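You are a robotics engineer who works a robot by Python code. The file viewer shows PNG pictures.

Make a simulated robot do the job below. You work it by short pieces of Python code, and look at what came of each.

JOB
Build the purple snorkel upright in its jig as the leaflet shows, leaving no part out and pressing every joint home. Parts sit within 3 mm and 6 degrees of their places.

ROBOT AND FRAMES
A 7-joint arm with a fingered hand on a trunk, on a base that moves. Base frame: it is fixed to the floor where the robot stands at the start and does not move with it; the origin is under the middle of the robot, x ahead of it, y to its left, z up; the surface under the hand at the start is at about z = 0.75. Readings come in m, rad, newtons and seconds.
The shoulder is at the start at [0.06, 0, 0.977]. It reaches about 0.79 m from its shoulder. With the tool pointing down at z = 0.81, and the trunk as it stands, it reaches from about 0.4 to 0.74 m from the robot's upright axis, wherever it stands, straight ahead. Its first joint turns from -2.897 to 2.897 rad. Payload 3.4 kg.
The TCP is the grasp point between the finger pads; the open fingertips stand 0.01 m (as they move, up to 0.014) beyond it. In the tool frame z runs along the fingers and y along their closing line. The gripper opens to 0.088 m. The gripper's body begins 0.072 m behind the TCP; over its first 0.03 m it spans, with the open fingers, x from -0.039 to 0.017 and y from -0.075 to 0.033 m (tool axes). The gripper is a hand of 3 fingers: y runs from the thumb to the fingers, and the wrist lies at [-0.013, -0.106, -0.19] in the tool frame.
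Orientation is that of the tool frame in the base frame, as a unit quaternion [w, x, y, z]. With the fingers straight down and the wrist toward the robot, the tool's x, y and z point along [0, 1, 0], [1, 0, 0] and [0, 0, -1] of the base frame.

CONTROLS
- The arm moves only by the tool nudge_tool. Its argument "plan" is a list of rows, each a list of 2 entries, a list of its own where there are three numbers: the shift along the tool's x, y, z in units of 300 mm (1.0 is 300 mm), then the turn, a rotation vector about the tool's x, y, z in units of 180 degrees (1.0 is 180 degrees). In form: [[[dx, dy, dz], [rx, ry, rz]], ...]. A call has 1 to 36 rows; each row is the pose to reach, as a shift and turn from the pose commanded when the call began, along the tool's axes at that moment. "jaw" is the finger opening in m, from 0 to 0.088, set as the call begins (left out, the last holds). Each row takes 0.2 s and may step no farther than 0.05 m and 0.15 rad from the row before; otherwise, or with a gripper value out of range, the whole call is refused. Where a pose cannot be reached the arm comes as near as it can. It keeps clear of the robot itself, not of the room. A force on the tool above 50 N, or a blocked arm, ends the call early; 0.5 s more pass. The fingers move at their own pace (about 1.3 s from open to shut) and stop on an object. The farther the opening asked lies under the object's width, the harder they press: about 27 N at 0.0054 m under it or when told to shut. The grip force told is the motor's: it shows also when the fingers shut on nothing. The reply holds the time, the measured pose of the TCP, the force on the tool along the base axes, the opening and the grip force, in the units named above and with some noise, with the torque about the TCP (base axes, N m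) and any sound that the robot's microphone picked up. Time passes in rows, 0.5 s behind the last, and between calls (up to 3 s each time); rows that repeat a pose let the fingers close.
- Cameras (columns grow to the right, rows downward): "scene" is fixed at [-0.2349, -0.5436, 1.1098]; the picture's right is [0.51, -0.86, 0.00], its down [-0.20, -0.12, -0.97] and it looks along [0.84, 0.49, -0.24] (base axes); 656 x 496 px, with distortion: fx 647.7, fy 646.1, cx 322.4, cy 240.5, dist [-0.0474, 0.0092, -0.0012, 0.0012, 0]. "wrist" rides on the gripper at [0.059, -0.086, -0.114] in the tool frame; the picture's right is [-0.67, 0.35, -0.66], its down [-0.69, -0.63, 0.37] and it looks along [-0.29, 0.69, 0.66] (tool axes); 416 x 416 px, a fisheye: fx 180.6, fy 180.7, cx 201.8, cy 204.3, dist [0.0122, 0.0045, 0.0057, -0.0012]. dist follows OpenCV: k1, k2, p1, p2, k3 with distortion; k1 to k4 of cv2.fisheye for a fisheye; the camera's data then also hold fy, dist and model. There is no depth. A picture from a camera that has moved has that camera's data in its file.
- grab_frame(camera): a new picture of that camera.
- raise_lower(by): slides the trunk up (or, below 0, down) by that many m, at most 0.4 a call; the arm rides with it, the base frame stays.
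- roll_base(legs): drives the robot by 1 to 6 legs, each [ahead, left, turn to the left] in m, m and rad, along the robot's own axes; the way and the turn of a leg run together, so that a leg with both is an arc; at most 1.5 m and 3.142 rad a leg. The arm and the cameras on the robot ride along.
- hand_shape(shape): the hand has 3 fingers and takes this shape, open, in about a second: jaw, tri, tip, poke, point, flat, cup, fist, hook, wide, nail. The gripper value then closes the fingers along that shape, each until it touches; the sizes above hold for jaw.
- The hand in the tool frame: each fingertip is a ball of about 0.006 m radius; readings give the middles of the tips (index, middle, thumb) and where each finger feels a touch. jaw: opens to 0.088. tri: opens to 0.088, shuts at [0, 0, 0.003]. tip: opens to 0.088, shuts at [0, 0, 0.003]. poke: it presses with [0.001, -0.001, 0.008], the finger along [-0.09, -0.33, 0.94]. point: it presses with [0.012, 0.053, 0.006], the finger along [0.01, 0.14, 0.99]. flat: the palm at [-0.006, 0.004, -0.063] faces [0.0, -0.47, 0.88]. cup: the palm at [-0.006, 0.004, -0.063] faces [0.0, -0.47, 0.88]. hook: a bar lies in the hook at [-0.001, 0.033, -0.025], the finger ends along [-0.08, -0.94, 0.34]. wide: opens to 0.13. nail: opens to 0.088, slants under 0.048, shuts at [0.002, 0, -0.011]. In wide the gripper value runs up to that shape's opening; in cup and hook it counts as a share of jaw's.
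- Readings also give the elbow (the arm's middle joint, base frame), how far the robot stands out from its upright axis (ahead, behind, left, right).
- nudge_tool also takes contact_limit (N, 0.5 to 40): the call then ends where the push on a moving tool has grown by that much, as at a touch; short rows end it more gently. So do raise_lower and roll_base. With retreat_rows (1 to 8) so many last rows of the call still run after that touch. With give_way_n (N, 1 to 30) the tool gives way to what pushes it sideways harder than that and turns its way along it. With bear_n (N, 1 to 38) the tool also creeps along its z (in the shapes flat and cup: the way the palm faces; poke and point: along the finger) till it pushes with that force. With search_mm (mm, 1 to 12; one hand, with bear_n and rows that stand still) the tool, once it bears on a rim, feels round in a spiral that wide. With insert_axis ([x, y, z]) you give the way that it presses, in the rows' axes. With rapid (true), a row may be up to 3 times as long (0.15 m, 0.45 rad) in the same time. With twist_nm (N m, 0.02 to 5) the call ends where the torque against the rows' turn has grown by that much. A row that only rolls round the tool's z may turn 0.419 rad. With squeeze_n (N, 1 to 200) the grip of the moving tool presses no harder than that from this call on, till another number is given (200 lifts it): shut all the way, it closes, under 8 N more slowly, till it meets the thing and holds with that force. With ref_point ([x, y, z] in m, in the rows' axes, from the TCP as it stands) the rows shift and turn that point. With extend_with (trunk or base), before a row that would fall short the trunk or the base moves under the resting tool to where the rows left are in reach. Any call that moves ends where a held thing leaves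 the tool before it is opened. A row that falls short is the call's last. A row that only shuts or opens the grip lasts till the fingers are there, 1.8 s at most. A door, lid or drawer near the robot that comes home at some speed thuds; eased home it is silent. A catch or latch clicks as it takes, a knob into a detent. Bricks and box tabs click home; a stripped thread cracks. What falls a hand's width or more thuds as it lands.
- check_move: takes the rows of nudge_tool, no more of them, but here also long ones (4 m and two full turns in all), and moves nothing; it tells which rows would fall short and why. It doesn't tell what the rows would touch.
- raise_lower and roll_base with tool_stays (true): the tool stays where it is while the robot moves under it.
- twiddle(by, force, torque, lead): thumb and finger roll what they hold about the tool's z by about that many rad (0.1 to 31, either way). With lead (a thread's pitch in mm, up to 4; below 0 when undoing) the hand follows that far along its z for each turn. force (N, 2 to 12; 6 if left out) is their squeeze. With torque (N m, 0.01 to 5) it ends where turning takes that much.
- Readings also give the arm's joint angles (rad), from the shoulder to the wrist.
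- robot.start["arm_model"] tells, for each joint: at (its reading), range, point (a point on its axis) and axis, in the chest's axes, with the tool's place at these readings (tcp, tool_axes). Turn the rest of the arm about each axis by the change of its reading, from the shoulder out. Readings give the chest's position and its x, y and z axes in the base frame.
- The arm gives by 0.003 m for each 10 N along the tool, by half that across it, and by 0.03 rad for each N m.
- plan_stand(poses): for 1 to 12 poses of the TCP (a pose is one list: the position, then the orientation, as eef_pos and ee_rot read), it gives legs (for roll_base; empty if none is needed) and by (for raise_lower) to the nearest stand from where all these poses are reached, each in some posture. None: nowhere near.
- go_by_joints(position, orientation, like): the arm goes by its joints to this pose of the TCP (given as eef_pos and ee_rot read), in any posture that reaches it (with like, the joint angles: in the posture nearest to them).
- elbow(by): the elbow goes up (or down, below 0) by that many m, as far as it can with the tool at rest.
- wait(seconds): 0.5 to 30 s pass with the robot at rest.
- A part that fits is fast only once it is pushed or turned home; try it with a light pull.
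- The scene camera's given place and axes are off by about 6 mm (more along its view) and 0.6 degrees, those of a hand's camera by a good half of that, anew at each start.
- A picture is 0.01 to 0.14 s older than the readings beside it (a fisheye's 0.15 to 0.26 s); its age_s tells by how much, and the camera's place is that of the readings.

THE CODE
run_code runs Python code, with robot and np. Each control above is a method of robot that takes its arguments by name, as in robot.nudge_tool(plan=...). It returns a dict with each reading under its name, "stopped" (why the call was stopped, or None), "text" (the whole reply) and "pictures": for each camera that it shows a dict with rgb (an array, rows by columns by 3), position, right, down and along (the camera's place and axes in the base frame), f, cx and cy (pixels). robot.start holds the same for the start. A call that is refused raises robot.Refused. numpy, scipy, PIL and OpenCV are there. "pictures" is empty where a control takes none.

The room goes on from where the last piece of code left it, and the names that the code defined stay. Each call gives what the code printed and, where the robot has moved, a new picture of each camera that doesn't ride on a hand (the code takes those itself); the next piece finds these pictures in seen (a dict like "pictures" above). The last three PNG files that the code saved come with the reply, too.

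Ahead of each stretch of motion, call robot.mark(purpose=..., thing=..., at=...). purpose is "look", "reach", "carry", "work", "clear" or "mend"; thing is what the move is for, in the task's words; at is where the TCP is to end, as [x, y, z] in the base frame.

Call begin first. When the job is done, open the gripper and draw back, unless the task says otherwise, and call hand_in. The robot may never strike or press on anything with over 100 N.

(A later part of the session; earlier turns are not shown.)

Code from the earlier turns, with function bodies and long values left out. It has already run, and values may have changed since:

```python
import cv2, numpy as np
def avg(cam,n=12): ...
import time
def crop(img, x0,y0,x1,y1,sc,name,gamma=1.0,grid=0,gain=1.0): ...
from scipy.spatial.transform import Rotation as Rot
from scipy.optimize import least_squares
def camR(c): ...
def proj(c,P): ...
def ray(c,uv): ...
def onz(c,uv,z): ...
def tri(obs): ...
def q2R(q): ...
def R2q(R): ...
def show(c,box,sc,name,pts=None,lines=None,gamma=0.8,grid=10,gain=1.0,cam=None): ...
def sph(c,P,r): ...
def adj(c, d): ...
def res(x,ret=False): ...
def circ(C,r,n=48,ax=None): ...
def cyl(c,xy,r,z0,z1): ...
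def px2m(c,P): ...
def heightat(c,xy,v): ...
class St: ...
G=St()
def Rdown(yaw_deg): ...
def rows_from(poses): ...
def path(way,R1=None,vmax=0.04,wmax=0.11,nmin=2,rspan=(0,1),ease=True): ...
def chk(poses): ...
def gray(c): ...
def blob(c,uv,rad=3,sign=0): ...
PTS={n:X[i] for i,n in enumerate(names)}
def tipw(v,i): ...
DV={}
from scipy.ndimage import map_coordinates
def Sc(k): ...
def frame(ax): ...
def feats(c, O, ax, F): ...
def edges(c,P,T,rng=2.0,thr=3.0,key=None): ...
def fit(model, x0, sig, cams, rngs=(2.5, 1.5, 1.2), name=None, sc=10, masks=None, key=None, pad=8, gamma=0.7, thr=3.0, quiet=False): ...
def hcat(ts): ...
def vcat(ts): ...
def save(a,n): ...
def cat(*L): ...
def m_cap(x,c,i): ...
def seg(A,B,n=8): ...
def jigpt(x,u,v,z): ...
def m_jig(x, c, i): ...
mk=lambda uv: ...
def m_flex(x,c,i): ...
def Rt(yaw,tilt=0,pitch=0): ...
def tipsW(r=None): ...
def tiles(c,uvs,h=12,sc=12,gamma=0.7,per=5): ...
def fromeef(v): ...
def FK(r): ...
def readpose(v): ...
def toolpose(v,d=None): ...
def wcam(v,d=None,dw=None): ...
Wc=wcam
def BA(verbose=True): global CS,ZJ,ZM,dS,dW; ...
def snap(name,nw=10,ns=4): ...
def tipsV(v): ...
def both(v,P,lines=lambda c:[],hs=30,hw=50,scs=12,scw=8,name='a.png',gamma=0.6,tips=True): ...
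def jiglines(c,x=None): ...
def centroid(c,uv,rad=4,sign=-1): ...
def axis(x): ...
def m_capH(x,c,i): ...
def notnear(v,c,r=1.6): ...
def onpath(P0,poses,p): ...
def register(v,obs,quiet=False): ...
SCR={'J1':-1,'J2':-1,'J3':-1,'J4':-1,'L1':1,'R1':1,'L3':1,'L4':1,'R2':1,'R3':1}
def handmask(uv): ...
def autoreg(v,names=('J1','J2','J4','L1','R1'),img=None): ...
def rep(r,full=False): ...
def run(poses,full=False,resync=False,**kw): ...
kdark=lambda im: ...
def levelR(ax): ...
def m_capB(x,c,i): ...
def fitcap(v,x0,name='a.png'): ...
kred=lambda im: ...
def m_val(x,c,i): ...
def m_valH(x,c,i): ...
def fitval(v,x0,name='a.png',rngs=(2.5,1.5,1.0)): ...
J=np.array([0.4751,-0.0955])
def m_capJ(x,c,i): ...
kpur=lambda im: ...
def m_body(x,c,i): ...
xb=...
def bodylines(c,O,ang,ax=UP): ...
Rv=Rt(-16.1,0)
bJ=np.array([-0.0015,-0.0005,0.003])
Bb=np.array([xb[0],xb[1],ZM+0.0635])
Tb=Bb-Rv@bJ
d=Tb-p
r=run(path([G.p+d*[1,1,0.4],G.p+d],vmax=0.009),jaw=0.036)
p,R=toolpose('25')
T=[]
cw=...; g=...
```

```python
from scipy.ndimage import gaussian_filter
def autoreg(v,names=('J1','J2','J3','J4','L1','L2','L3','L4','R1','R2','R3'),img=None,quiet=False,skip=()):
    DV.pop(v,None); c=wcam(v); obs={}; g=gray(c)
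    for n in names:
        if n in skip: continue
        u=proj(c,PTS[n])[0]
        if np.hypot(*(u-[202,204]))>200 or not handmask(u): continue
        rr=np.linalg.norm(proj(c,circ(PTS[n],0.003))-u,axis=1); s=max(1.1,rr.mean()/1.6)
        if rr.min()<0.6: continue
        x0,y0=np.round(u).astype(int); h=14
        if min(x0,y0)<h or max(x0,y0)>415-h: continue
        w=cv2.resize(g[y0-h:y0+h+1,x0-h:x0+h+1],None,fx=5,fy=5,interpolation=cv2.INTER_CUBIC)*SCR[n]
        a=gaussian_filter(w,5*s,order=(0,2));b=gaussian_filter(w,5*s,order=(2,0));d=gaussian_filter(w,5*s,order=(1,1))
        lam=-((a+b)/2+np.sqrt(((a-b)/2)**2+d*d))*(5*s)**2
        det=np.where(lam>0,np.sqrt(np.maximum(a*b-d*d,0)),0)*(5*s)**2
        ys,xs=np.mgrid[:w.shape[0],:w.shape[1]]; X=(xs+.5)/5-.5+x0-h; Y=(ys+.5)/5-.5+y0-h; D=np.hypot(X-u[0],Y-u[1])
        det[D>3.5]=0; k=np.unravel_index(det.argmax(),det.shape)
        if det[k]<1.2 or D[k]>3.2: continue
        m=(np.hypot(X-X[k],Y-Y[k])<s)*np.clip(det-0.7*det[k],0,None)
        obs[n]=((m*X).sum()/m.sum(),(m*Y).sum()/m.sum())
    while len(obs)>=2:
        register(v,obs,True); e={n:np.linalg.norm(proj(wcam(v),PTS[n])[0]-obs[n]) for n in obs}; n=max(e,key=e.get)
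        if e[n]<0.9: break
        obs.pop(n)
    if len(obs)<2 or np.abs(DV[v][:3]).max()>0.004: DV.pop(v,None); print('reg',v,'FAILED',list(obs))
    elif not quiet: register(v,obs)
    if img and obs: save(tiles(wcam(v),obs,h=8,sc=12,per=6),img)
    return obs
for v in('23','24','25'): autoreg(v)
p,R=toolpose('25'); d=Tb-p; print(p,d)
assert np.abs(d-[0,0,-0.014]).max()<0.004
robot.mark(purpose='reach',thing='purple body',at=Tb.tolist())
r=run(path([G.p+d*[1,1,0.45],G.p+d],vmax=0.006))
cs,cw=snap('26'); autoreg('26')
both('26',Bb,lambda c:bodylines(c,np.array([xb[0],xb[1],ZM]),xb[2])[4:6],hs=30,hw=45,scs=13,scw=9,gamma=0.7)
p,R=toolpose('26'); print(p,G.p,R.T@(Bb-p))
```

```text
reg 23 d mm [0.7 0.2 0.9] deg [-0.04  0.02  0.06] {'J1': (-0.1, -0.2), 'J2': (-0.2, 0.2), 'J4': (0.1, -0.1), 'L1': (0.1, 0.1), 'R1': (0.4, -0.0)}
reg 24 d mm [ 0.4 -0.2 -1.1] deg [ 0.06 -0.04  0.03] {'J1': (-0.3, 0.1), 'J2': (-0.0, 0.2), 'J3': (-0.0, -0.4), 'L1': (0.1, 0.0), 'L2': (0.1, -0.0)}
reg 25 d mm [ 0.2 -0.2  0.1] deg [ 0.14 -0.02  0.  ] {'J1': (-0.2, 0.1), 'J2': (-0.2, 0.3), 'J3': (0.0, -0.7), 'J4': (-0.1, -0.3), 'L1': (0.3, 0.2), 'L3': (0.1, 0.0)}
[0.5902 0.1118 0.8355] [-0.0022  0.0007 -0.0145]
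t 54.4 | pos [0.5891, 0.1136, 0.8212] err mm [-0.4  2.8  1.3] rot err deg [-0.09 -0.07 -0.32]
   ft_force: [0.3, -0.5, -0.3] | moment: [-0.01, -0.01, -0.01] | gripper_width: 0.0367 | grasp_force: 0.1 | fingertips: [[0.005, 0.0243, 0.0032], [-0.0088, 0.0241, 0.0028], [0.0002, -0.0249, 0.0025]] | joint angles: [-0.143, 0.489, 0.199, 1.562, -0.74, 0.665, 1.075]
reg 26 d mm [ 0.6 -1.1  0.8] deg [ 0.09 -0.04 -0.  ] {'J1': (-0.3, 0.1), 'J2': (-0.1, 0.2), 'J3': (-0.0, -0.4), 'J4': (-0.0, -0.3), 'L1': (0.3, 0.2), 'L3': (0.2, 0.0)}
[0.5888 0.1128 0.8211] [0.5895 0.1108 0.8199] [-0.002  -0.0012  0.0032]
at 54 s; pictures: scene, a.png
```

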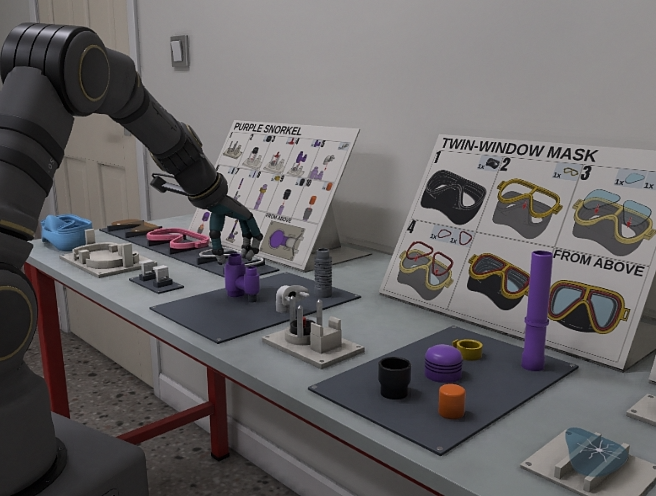

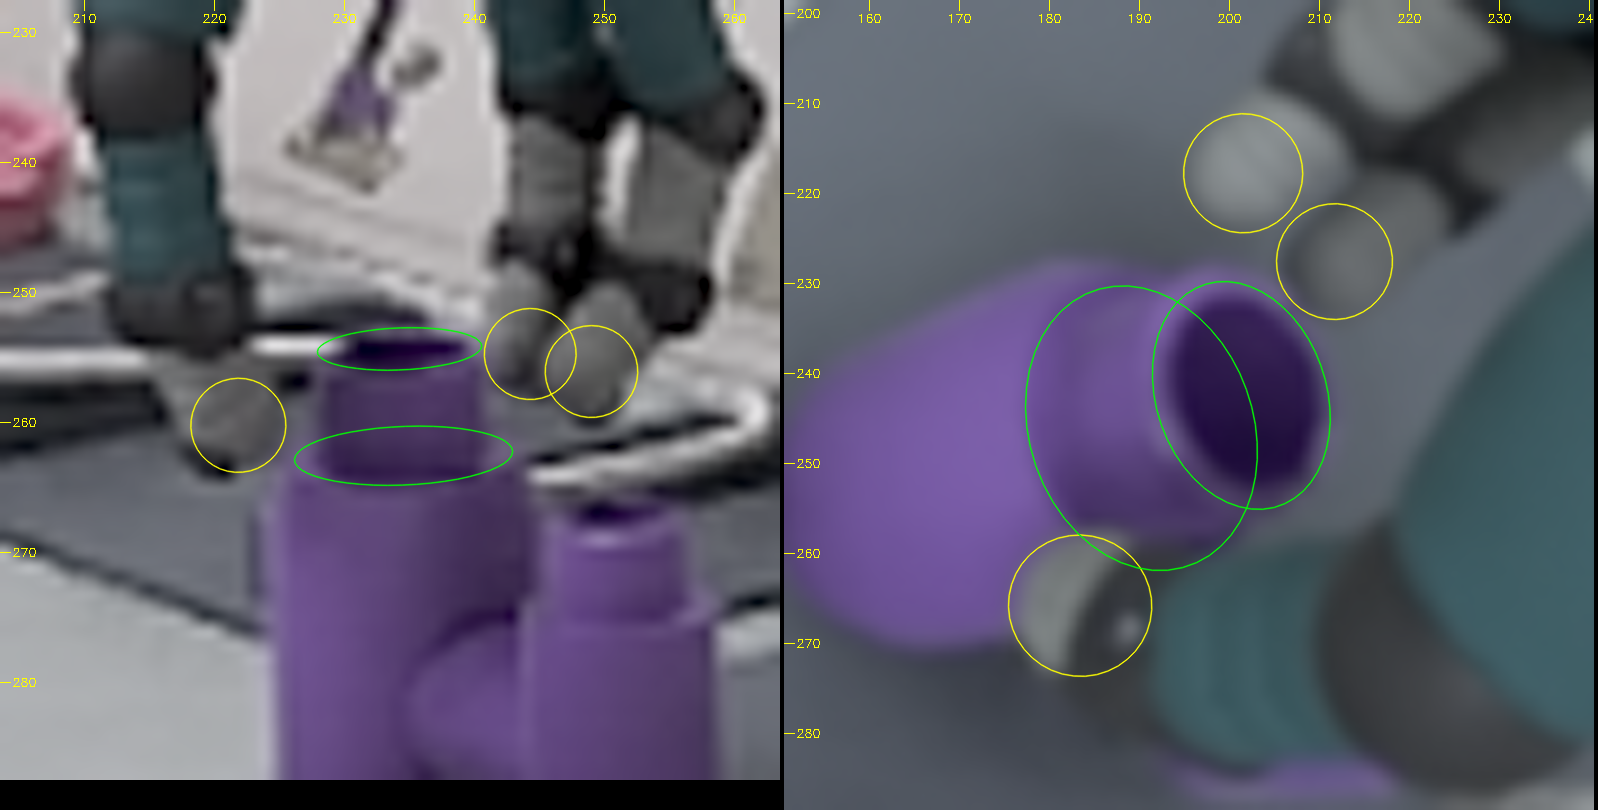

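```python
robot.mark(purpose='reach',thing='purple body',at=G.p.tolist())
r=run([(G.p,G.R)]*4,jaw=0.0,squeeze_n=24)
cs,cw=snap('27'); autoreg('27')
def Rbody(x): return levelR(axis(x)).T@Rot.from_rotvec([0,0,x[5]]).as_matrix()
def m_bodyH(x,c,i):
    Rb=Rbody(x); O=x[:3]; B=O+Rb@[0.0455,0,0]; ax=Rb[:,2]
    if i==0:
        F=[('side',0.0177,0.016,0.048,8),('near',0.0139,0,60),('side',0.0139,0.002,0.007,3)]
        F2=[('side',0.0091,0.047,0.056,4),('far',0.0091,0.0574),('sideR',0.0123,0.017,0.042,6),('near',0.0088,0.0118,50)]
    else:
        F=[('side',0.0177,0.016,0.048,10),('near',0.0177,0.0135,75),('far',0.0112,0.0693,80)]
        F2=[('side',0.0123,0.017,0.042,6),('near',0.0123,0.016,60)]
    return cat(feats(c,O,ax,F),feats(c,B,ax,F2))
def fitbody(v,x0,name='a.png',rngs=(2.5,1.5,1.0),masks=None):
    cs,cw=Sc(v),Wc(v)
    x=fit(m_bodyH,x0,[.003,.003,.003,.1,.1,.1],[cs,cw],masks=masks or [notnear(v,cs,1.3),notnear(v,cw,1.3)],sc=11,name=name,rngs=rngs,pad=10,key=kpur,thr=4)
    p,R=toolpose(v)
    print('tool',p,'tilt, yaw',np.degrees(x[3:]),'grip pt in tool',R.T@(x[:3]+0.0635*axis(x)-p)); return x
xB=fitbody('27',[xb[0],xb[1],ZM,0,0,xb[2]])
```

```text
t 56.3 | pos [0.5894, 0.1154, 0.8231] err mm [-0.1  4.6  3.2] rot err deg [ 0.05 -0.25  0.  ]
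   ft_force: [1.8, 5.0, 2.5] | mean force: [0.53, 0.61, 0.71] | moment: [0.02, -0.06, 0.08] | gripper_width: 0.0121 | grasp_force: 23.8 | fingertips: [[0.0017, 0.0078, 0.0024], [-0.0109, 0.0133, 0.0041], [-0.0029, -0.0142, 0.0017]] | touch: [[-0.0015, 0.0065, 0.0042], [-0.0104, 0.0106, 0.0042], [-0.0035, -0.0116, 0.0016]] | joint angles: [-0.145, 0.489, 0.201, 1.559, -0.74, 0.663, 1.075]
reg 27 d mm [-0.6 -1.2 -1.3] deg [ 0.05  0.03 -0.08] {'J1': (-0.3, 0.1), 'J2': (-0.1, 0.2), 'J4': (0.1, -0.4), 'L1': (0.2, -0.0), 'L3': (0.0, 0.2)}
x [ 0.5862  0.1103  0.7574 -0.0052 -0.0116 -1.8346] 
  sd mm [ 0.3   0.31  0.32 10.57  8.16  5.79]
tool [0.5883 0.1141 0.8209] tilt, yaw [  -0.2989   -0.6628 -105.1167] grip pt in tool [-0.005  -0.0011  0.    ]
at 56 s; pictures: scene, a.png
```

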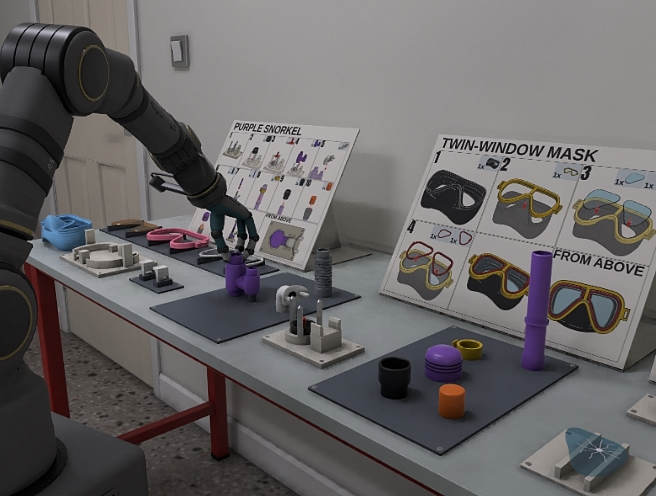

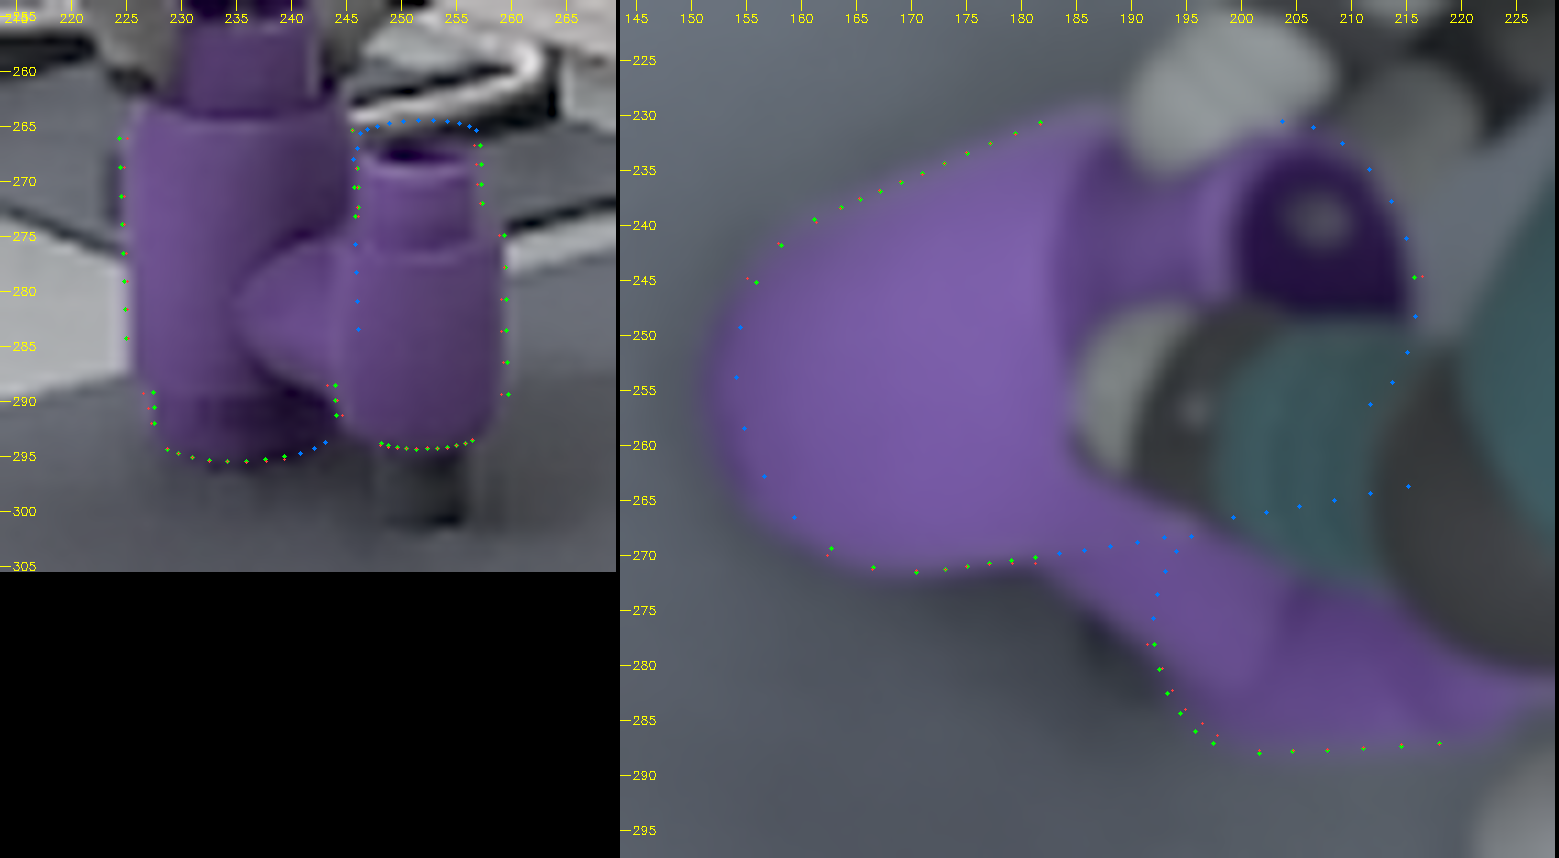

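```python
Tj=np.array([J[0]+0.002,J[1]+0.003,0.892])
robot.mark(purpose='carry',thing='purple body',at=[float(Tj[0]),float(Tj[1]),0.836])
r=run(path([G.p+[-0.002,-0.002,0.04],[0.555,0.05,0.895],Tj],vmax=0.035))
cs,cw=snap('28'); autoreg('28')
p,R=toolpose('28'); print(p)
both('28',[J[0],J[1]-0.015,0.845],lambda c:[],hs=50,hw=70,scs=9,scw=6,gamma=0.7,name='b.png')
```

```text
t 59.0 | pos [0.4743, -0.0896, 0.8922] err mm [-2.8  2.9  0.2] rot err deg [-0.09 -0.07 -0.32]
   ft_force: [-0.4, -0.9, -0.3] | moment: [0.02, 0.0, 0.0] | gripper_width: 0.0119 | grasp_force: 17.0 | fingertips: [[0.0065, 0.0052, 0.0019], [-0.0095, 0.0138, 0.0035], [-0.0002, -0.0134, 0.0023]] | touch: [[0.0023, 0.0031, 0.0021], [-0.0094, 0.0108, 0.0044], [-0.001, -0.0098, 0.0016]] | joint angles: [0.305, -0.061, 0.072, 2.023, -0.054, 0.536, 0.091]
reg 28 d mm [1.1 2.  1.2] deg [ 0.08 -0.1   0.05] {'J1': (-0.3, -0.1), 'J2': (-0.2, 0.2), 'J4': (0.0, 0.0), 'L1': (0.1, -0.1), 'L3': (-0.0, -0.2), 'R1': (0.3, -0.0)}
[ 0.4747 -0.0883  0.8934]
at 59 s; pictures: scene, b.png
```

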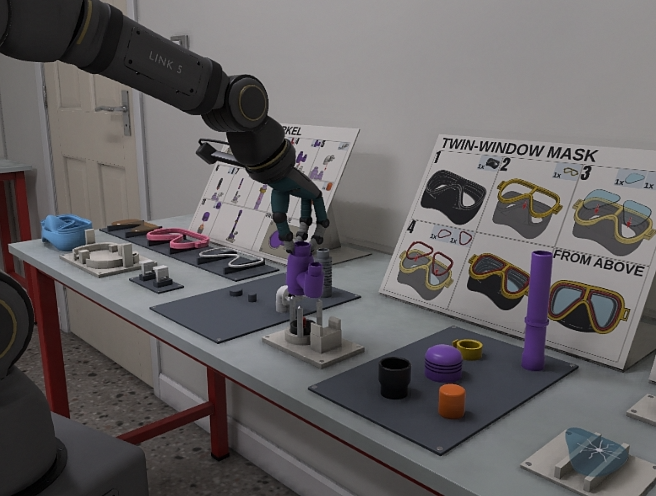

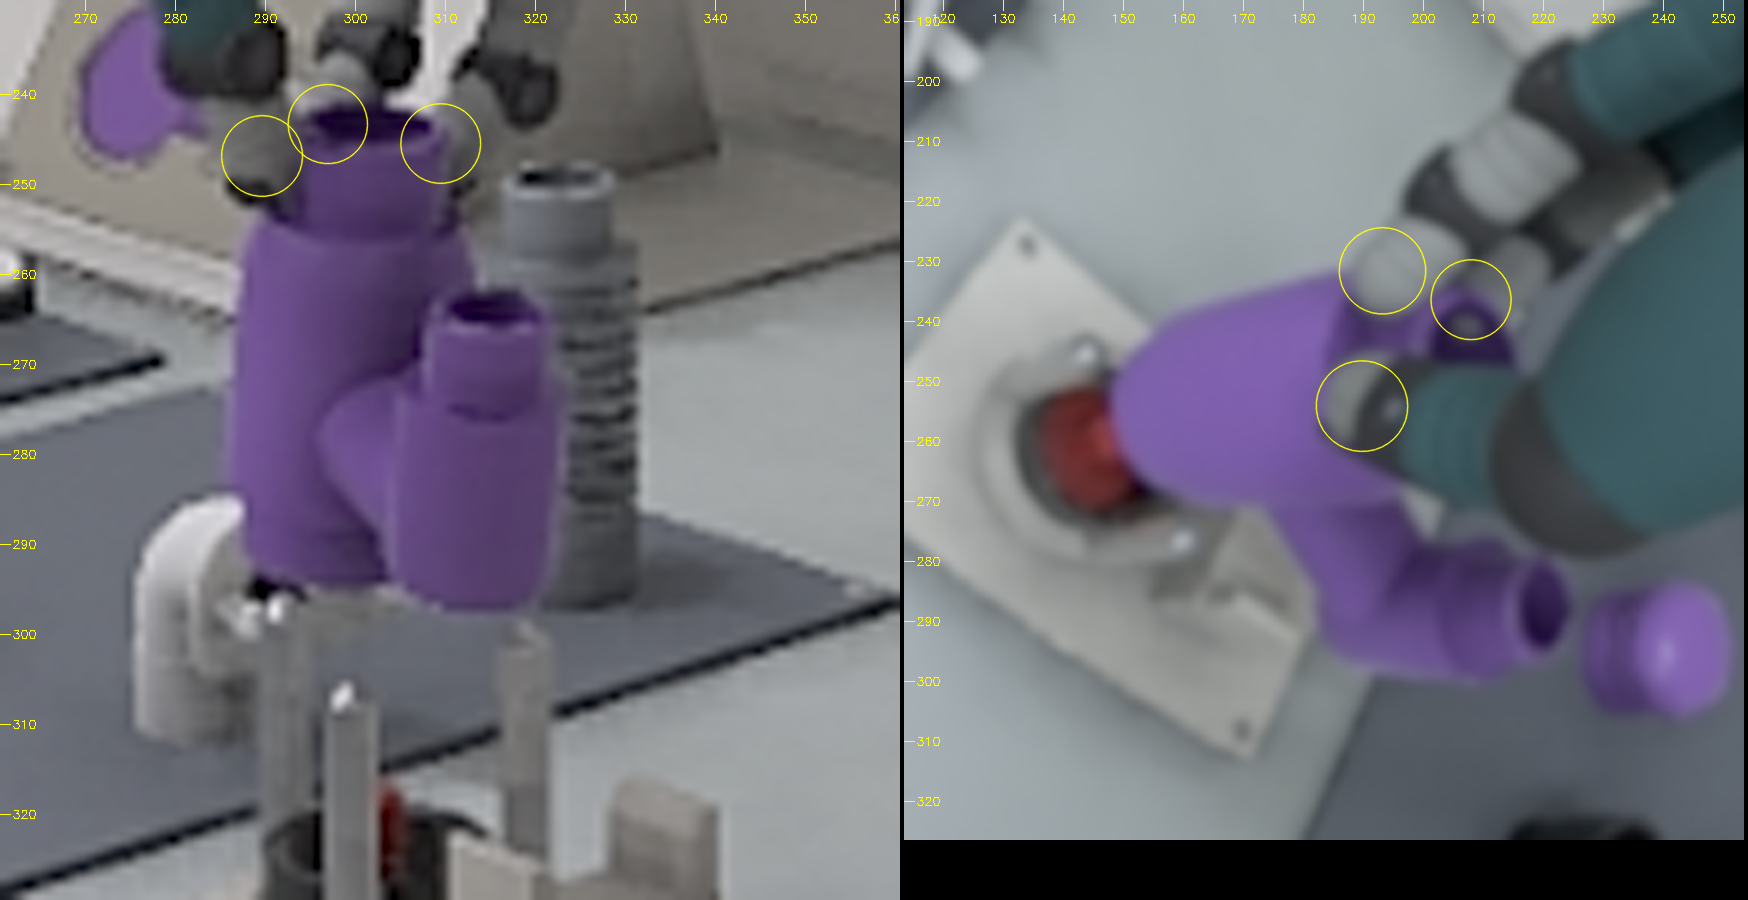

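```python
cs,cw=Sc('28'),Wc('28')
bt=tri([(cs,(301.3,243.2)),(cw,(207.5,246))]); bb=tri([(cs,(314.8,263.5)),(cw,(219.7,287.3))]); print(bt,bb)
def m_bodyH(x,c,i):
    Rb=Rbody(x); O=x[:3]; B=O+Rb@[0.0455,0,0]; ax=Rb[:,2]
    if i==0:
        F=[('sideL',0.0177,0.016,0.048,8),('sideR',0.0177,0.040,0.050,3),('near',0.0139,0,60),('sideL',0.0139,0.002,0.007,3),('far',0.011,0.0695,50)]
        F2=[('sideR',0.0091,0.047,0.056,4),('far',0.0091,0.0574),('sideR',0.0123,0.017,0.042,6),('near',0.0092,0.0118,50)]
    else:
        F=[('side',0.0177,0.016,0.048,10),('near',0.0165,0.0105,75)]
        F2=[('side',0.0123,0.019,0.042,6),('near',0.0123,0.016,60),('far',0.0091,0.0574,80)]
    return cat(feats(c,O,ax,F),feats(c,B,ax,F2))
d=bb[0]-bt[0]; print(np.degrees(np.arctan2(d[1],d[0])),np.linalg.norm(d))
tx,ty=0.0,-0.08
xB=fitbody('28',[bt[0][0]-0.07*tx,bt[0][1]-0.07*ty,bt[0][2]-0.0695,tx,ty,np.arctan2(d[1],d[0])],rngs=(4,2.5,1.5,1))
```

```text
(array([ 0.4725, -0.0969,  0.8958]), [array([ 0.3, -0.3]), array([-0.6,  0.3])]) (array([ 0.4465, -0.1338,  0.879 ]), [array([ 0.2, -0.2]), array([-0.3,  0.2])])
-125.23567509945337 0.048117078122269605
x [ 0.472  -0.0899  0.8269  0.0082 -0.0974 -2.1499] 
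  sd mm [0.27 0.26 0.25 9.49 7.21 5.57]
tool [ 0.4747 -0.0883  0.8934] tilt, yaw [   0.4691   -5.5813 -123.1783] grip pt in tool [-0.008   0.0001  0.0034]
at 59 s; pictures: a.png
```

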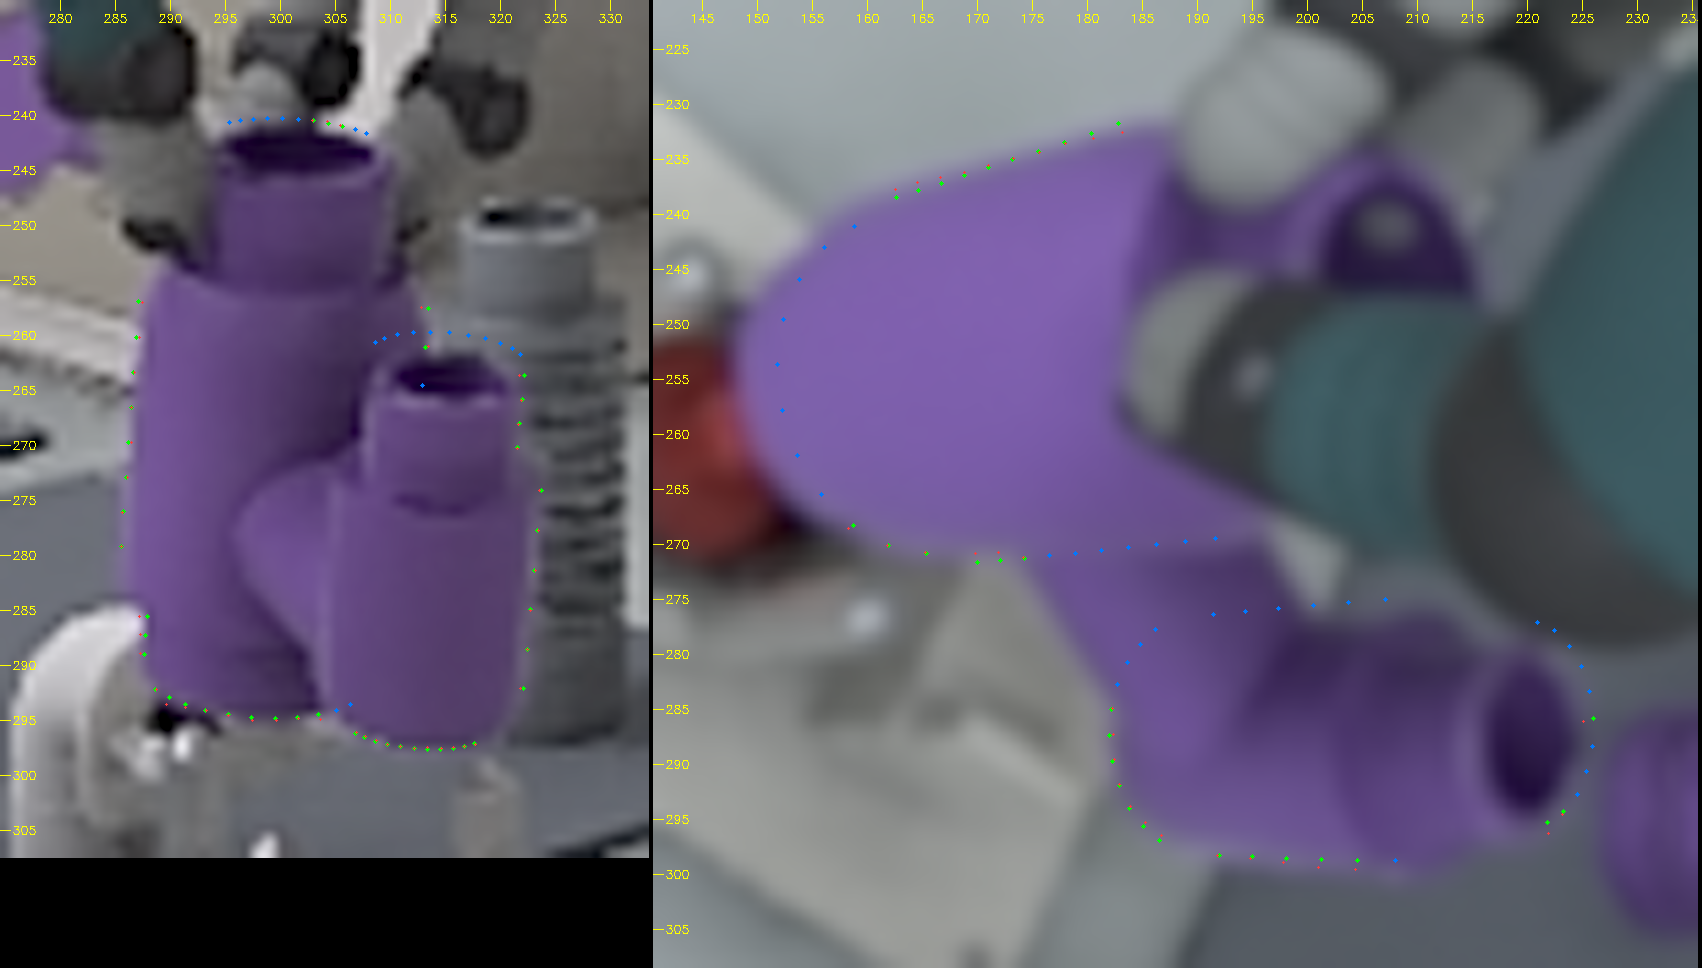

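```python
JA=np.radians(-106.1)
def alignmove(v,O,Rb,Otgt,Rtgt):
    pt,Rtrue=toolpose(v); Q=Rtgt@Rb.T
    newp=Otgt+Q@(pt-O)
    return G.p+(newp-pt),Q@G.R
Rtg=Rot.from_rotvec([0,0,JA]).as_matrix()
xB[5]=np.radians(-123.8)
J=np.array([0.4750,-0.0952])
pn,Rn=alignmove('28',xB[:3],Rbody(xB),np.array([J[0],J[1],0.8115]),Rtg); print(pn-G.p)
robot.mark(purpose='carry',thing='purple body',at=(pn+[0,0,-0.042]).tolist())
r=run(path([pn+[0,0,0.012],pn],Rn,vmax=0.008,wmax=0.11,rspan=(0,0.6)),squeeze_n=11)
cs,cw=snap('29'); autoreg('29')
def m_bodyH(x,c,i):
    Rb=Rbody(x); O=x[:3]; B=O+Rb@[0.0455,0,0]; ax=Rb[:,2]
    if i==0:
        F=[('sideL',0.0174,0.016,0.048,8),('sideR',0.0174,0.040,0.050,3),('near',0.0137,0,60),('sideL',0.0139,0.002,0.007,3),('far',0.0105,0.0688,50)]
        F2=[('sideR',0.009,0.047,0.056,4),('far',0.0088,0.0565),('sideR',0.012,0.017,0.042,6),('near',0.0092,0.0118,50)]
    else:
        F=[('side',0.0174,0.016,0.048,10),('near',0.0135,0.0,55)]
        F2=[('sideR',0.0121,0.019,0.042,6),('near',0.0121,0.016,60),('far',0.0088,0.0565,80)]
    return cat(feats(c,O,ax,F),feats(c,B,ax,F2))
xB=fitbody('29',[J[0],J[1],0.8115,0,0,JA],rngs=(4,2.5,1.5,1))
```

```text
[-0.0001  0.0014 -0.0158]
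t 61.1 | pos [0.476, -0.0895, 0.877] err mm [-1.   1.6  0.8] rot err deg [ 0.17 -0.06 -0.38]
   ft_force: [0.2, 0.1, -0.4] | moment: [0.01, 0.01, -0.02] | gripper_width: 0.0149 | grasp_force: 8.1 | fingertips: [[0.0047, 0.0076, 0.0018], [-0.0091, 0.0132, 0.003], [-0.001, -0.0152, 0.0013]] | touch: [[0.0016, 0.0052, 0.0028], [-0.0077, 0.0099, 0.0021], [-0.0018, -0.0101, 0.002]] | joint angles: [0.265, -0.051, -0.017, 2.077, 0.283, 0.452, -0.548]
reg 29 d mm [-0.8  0.3  0.3] deg [ 0.01 -0.12 -0.01] {'J1': (-0.2, 0.0), 'J2': (-0.1, -0.0), 'J4': (0.0, -0.1), 'L1': (-0.0, 0.1), 'L4': (0.5, -0.0), 'R1': (0.0, -0.1)}
x [ 0.4762 -0.0939  0.8116 -0.0496 -0.0404 -1.7507] 
  sd mm [ 0.27  0.2   0.23 10.05  5.95  7.01]
tool [ 0.4743 -0.0885  0.877 ] tilt, yaw [  -2.841    -2.3162 -100.3058] grip pt in tool [-0.0077 -0.0015  0.0027]
at 61 s; pictures: scene, a.png
```

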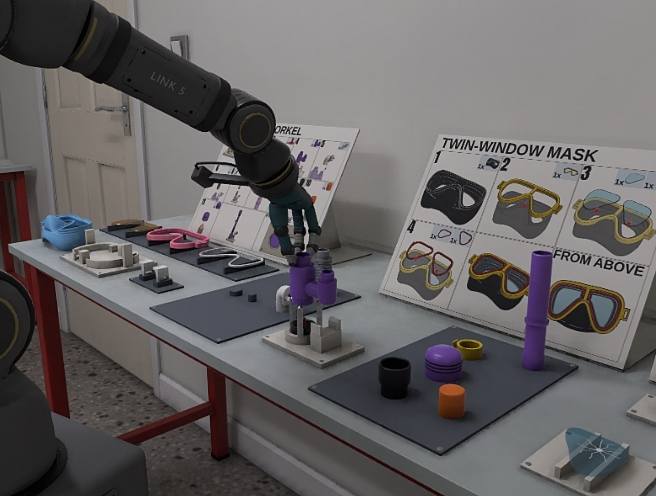

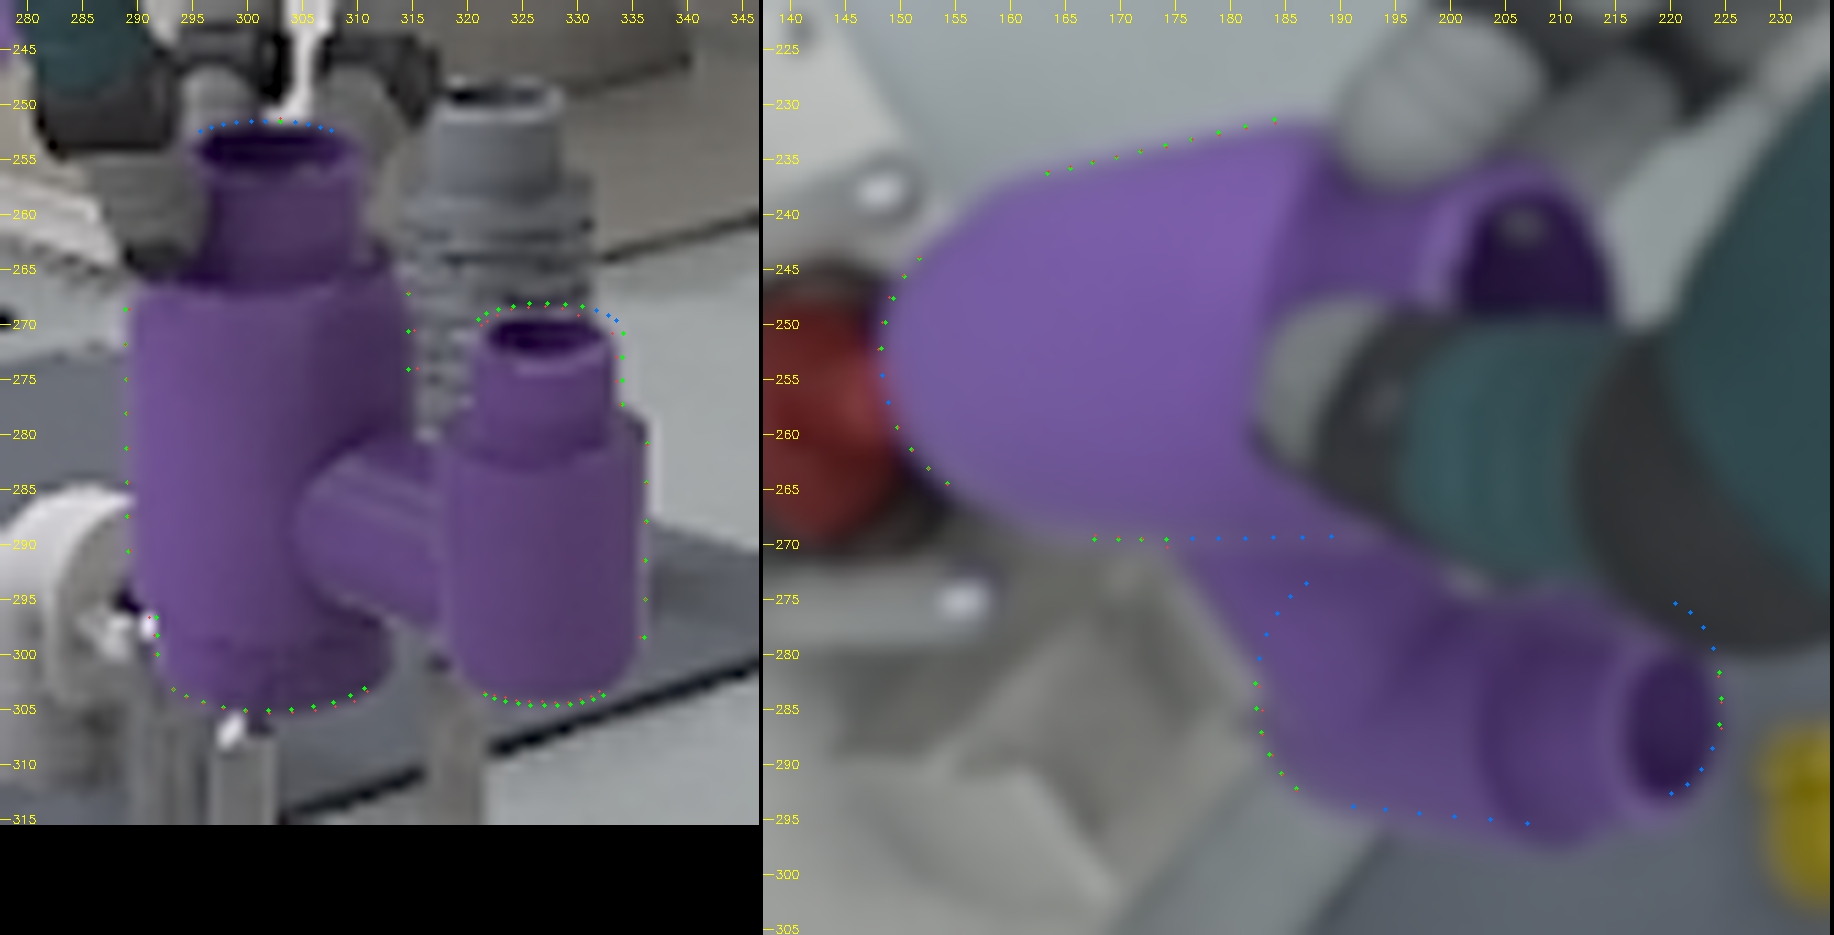

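```python
def rev(prof,off=(0,0,0),ax=(0,0,1)):
    # convex revolved piece; prof = [(r,z),...] bottom to top
    P=np.array(prof,float)/1000; N=[[0,-1,-P[0,1]],[0,1,P[-1,1]]]
    for a,b in zip(P[:-1],P[1:]):
        n=np.array([b[1]-a[1],-(b[0]-a[0])]); n/=np.linalg.norm(n); N.append([n[0],n[1],n@a])
    return dict(N=np.array(N),off=np.array(off,float)/1000,ax=np.array(ax,float)/np.linalg.norm(ax),P=P)
def sdfp(pc,X):
    Y=X-pc['off']; z=Y@pc['ax']; r=np.sqrt(np.maximum((Y*Y).sum(-1)-z*z,0)); N=pc['N']
    return (r[...,None]*N[:,0]+z[...,None]*N[:,1]-N[:,2]).max(-1)
def raysdf(part,O,Rb,c,D):
    o=Rb.T@(c['position']-O); d=D@Rb; best=np.full(len(d),9.); tb=np.zeros(len(d))
    for pc in part:
        ctr=pc['off']+pc['ax']*pc['P'][:,1].mean(); L=np.ptp(pc['P'][:,1])*0.75+pc['P'][:,0].max()+0.004
        t0=d@(ctr-o); a=t0-L; b=t0+L
        for it in range(17):
            m=(a+b)/2; e=(b-a)*0.01; lo=sdfp(pc,o+d*(m-e)[:,None])<sdfp(pc,o+d*(m+e)[:,None]); b=np.where(lo,m+e,b); a=np.where(lo,a,m-e)
        m=(a+b)/2; s=sdfp(pc,o+d*m[:,None]); tb=np.where(s<best,m,tb); best=np.minimum(best,s)
    return best/tb*c['f']
def partpts(part,O,Rb):
    L=[]
    for pc in part:
        for r,z in pc['P']: L.append(circ(pc['off']+pc['ax']*z,r,12,pc['ax']))
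    return np.vstack(L)@Rb.T+O
def outline(part,O,Rb,c,step=1.2):
    uv=proj(c,partpts(part,O,Rb)); lo=np.floor(uv.min(0))-4; hi=np.ceil(uv.max(0))+4
    xs,ys=np.meshgrid(np.arange(lo[0],hi[0],1.),np.arange(lo[1],hi[1],1.)); S=raysdf(part,O,Rb,c,ray(c,np.c_[xs.ravel(),ys.ravel()])).reshape(xs.shape)
    up=cv2.resize(S,None,fx=6,fy=6,interpolation=cv2.INTER_LINEAR); cs_,_=cv2.findContours((up<0).astype(np.uint8),cv2.RETR_LIST,cv2.CHAIN_APPROX_NONE)
    q=np.vstack([k[::int(6*step),0] for k in cs_]); gy,gx=np.gradient(gaussian_filter(up,4)); n=np.c_[gx[q[:,1],q[:,0]],gy[q[:,1],q[:,0]]]; n/=np.linalg.norm(n,axis=1)[:,None]+1e-12
    return (q+.5)/6-.5+lo,n
def edge1d(c,uv,n,rng,thr,key,sign):
    from scipy.ndimage import spline_filter
    im=np.asarray(c['rgb'],float); ch=[im[...,k] for k in range(3)] if key is None else [key(im)]
    t=np.c_[-n[:,1],n[:,0]]; s=np.arange(-rng-0.5,rng+0.51,0.1); g=0
    for k in ch:
        k=spline_filter(k,3); v=0
        for o in(-0.6,0,0.6):
            q=uv[:,None]+s[None,:,None]*n[:,None]+o*t[:,None]; v=v+map_coordinates(k,[q[...,1],q[...,0]],order=3,prefilter=False,mode='nearest')/3
        dv=v[:,:-10]-v[:,10:]; g=g+(np.maximum(dv*sign,0)**2 if sign else dv**2)
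    g=np.sqrt(g/len(ch)); s=s[5:-5]
    pk=(g[:,1:-1]>=g[:,:-2])&(g[:,1:-1]>=g[:,2:]); sc=np.where(pk,g[:,1:-1]*np.exp(-0.5*(s[1:-1]/rng)**2),0)
    k=sc.argmax(1)+1; gm=g[np.arange(len(k)),k]; ok=(sc.max(1)>0)&(gm>thr)
    return uv+s[k][:,None]*n,ok*np.minimum(gm/(3*thr),1)
def pose6(x): return x[:3],levelR(axis(x)).T@Rot.from_rotvec([0,0,x[5]]).as_matrix()
def ofit(mk_,x0,sig,cams,masks=None,key=None,sign=0,thr=3,rngs=(3,2,1.2),name='a.png',sc=10,pad=6,gamma=0.7,extra=None,dil=0.25,quiet=False):
    # mk_(x)->(part,O,Rb); one outline offset per camera soaks up edge bias
    x0=np.array(x0,float); sig=np.array(sig,float); x=x0.copy(); nx=len(x); y=np.zeros(nx+len(cams))
    for rg in rngs:
        E=[]; part,O,Rb=mk_(x)
        for i,c in enumerate(cams):
            uv,n=outline(part,O,Rb,c); e,w=edge1d(c,uv,n,rg,thr,key[i] if isinstance(key,list) else key,sign[i] if isinstance(sign,list) else sign)
            if masks and masks[i] is not None: w=w*masks[i](uv)
            E.append((uv,e,w,ray(c,e[w>0])))
        def f(y):
            xx=x0+y[:nx]*sig; part,O,Rb=mk_(xx); r=[y]
            for i,c in enumerate(cams):
                uv,e,w,D=E[i]
                if len(D): r.append(w[w>0]*(raysdf(part,O,Rb,c,D)-dil*y[nx+i])/0.4)
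            if extra: r.append(np.atleast_1d(extra(xx)))
            return np.concatenate(r)
        s=least_squares(f,y,loss='cauchy',f_scale=1.2,diff_step=None,jac=lambda y:np.array([(f(y+0.02*e_)-f(y-0.02*e_))/0.04 for e_ in np.eye(len(y))]).T,max_nfev=12); y=s.x; x=x0+y[:nx]*sig
    sd=np.sqrt(np.diag(np.linalg.inv(s.jac.T@s.jac+1e-6*np.eye(len(y)))))[:nx]*sig
    if not quiet: print('x',x,'sd',(sd*1000).round(2),'dil px',(y[nx:]*dil).round(2),'n',[len(e[3]) for e in E])
    T=[]; part,O,Rb=mk_(x)
    for i,c in enumerate(cams):
        uv,_=outline(part,O,Rb,c); lo=np.maximum(np.floor(uv.min(0)-pad).astype(int),0); hi=np.ceil(uv.max(0)+pad).astype(int); s_=sc[i] if isinstance(sc,(list,tuple)) else sc
        a=crop(c['rgb'],lo[0],lo[1],hi[0],hi[1],s_,None,gamma,5 if s_>=9 else 10); F=lambda q:tuple(np.round((q-lo+.5)*s_-.5).astype(int).tolist())
        for q in uv: cv2.circle(a,F(q),2,(0,255,0),-1)
        for q,w in zip(E[i][1],E[i][2]):
            if w>0: cv2.circle(a,F(q),1,(255,50,50),-1)
        T.append(a)
    ofit.tile=hcat(T)
    if name: save(ofit.tile,name)
    return x
def mkbody(p):
    R,z1,z2,rb,zb,ht,hb,L=p
    return [rev([(13,0),(14,1),(14,11)]),rev([(15.5,10),(R,z1),(R,z2),(14.5,56)]),rev([(11,55),(11,ht-1),(10,ht)]),
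      rev([(9,zb),(rb,zb+4),(rb,43),(11,45)],(L,0,0)),rev([(9,44),(9,hb-1),(8,hb)],(L,0,0)),rev([(10,5),(10,L)],(0,0,26),(1,0,0))]
t0=time.time()
pb=ofit(lambda x:(mkbody(x[4:]*1000),np.array([x[0],x[1],x[3]]),Rot.from_rotvec([0,0,x[2]]).as_matrix()),[xb[0],xb[1],xb[2],ZM,.0175,.014,.050,.0122,.012,.0695,.0575,.0455],[.001,.001,.03,.001]+[.002]*8,[Sc('0'),Wc('1'),Wc('18'),Wc('24')],key=kpur,sign=1,thr=4,sc=6,name='b.png',rngs=(2,1.2))
print(time.time()-t0)
BODY=mkbody(pb[4:]*1000)
def heldfit(part,v,x0,sig=(.003,.003,.003,.1,.1,.15),gz=0.0635,**kw):
    cs,cw=Sc(v),Wc(v); kw.setdefault('masks',[notnear(v,cs,1.25),notnear(v,cw,1.25)])
    x=ofit(lambda x:(part,*pose6(x)),x0,sig,[cs,cw],**kw); p,R=toolpose(v)
    print('tool',p,'tilt, yaw',np.degrees(x[3:]).round(1),'grip pt in tool',R.T@(x[:3]+gz*axis(x)-p)); return x
xB=heldfit(BODY,'29',xB,key=kpur,sign=1,thr=4,sc=11)
```

```text
x [ 0.5867  0.1111 -1.8538  0.7551  0.0173  0.0122  0.0468  0.0117  0.0144  0.0694  0.0569  0.0458] sd [0.08 0.06 3.87 0.13 0.08 0.39 0.57 0.11 0.25 0.19 0.24 0.12] dil px [0.23 0.23 0.23 0.55] n [108, 115, 234, 123]
54.36277174949646
x [ 0.4771 -0.0941  0.8116 -0.0695 -0.052  -1.7929] sd [0.2  0.15 0.19 6.8  4.58 4.35] dil px [0.41 0.29] n [136, 125]
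tool [ 0.4743 -0.0885  0.877 ] tilt, yaw [  -4.    -3.  -102.7] grip pt in tool [-0.0086 -0.0019  0.0029]
at 61 s; pictures: b.png, a.png
```

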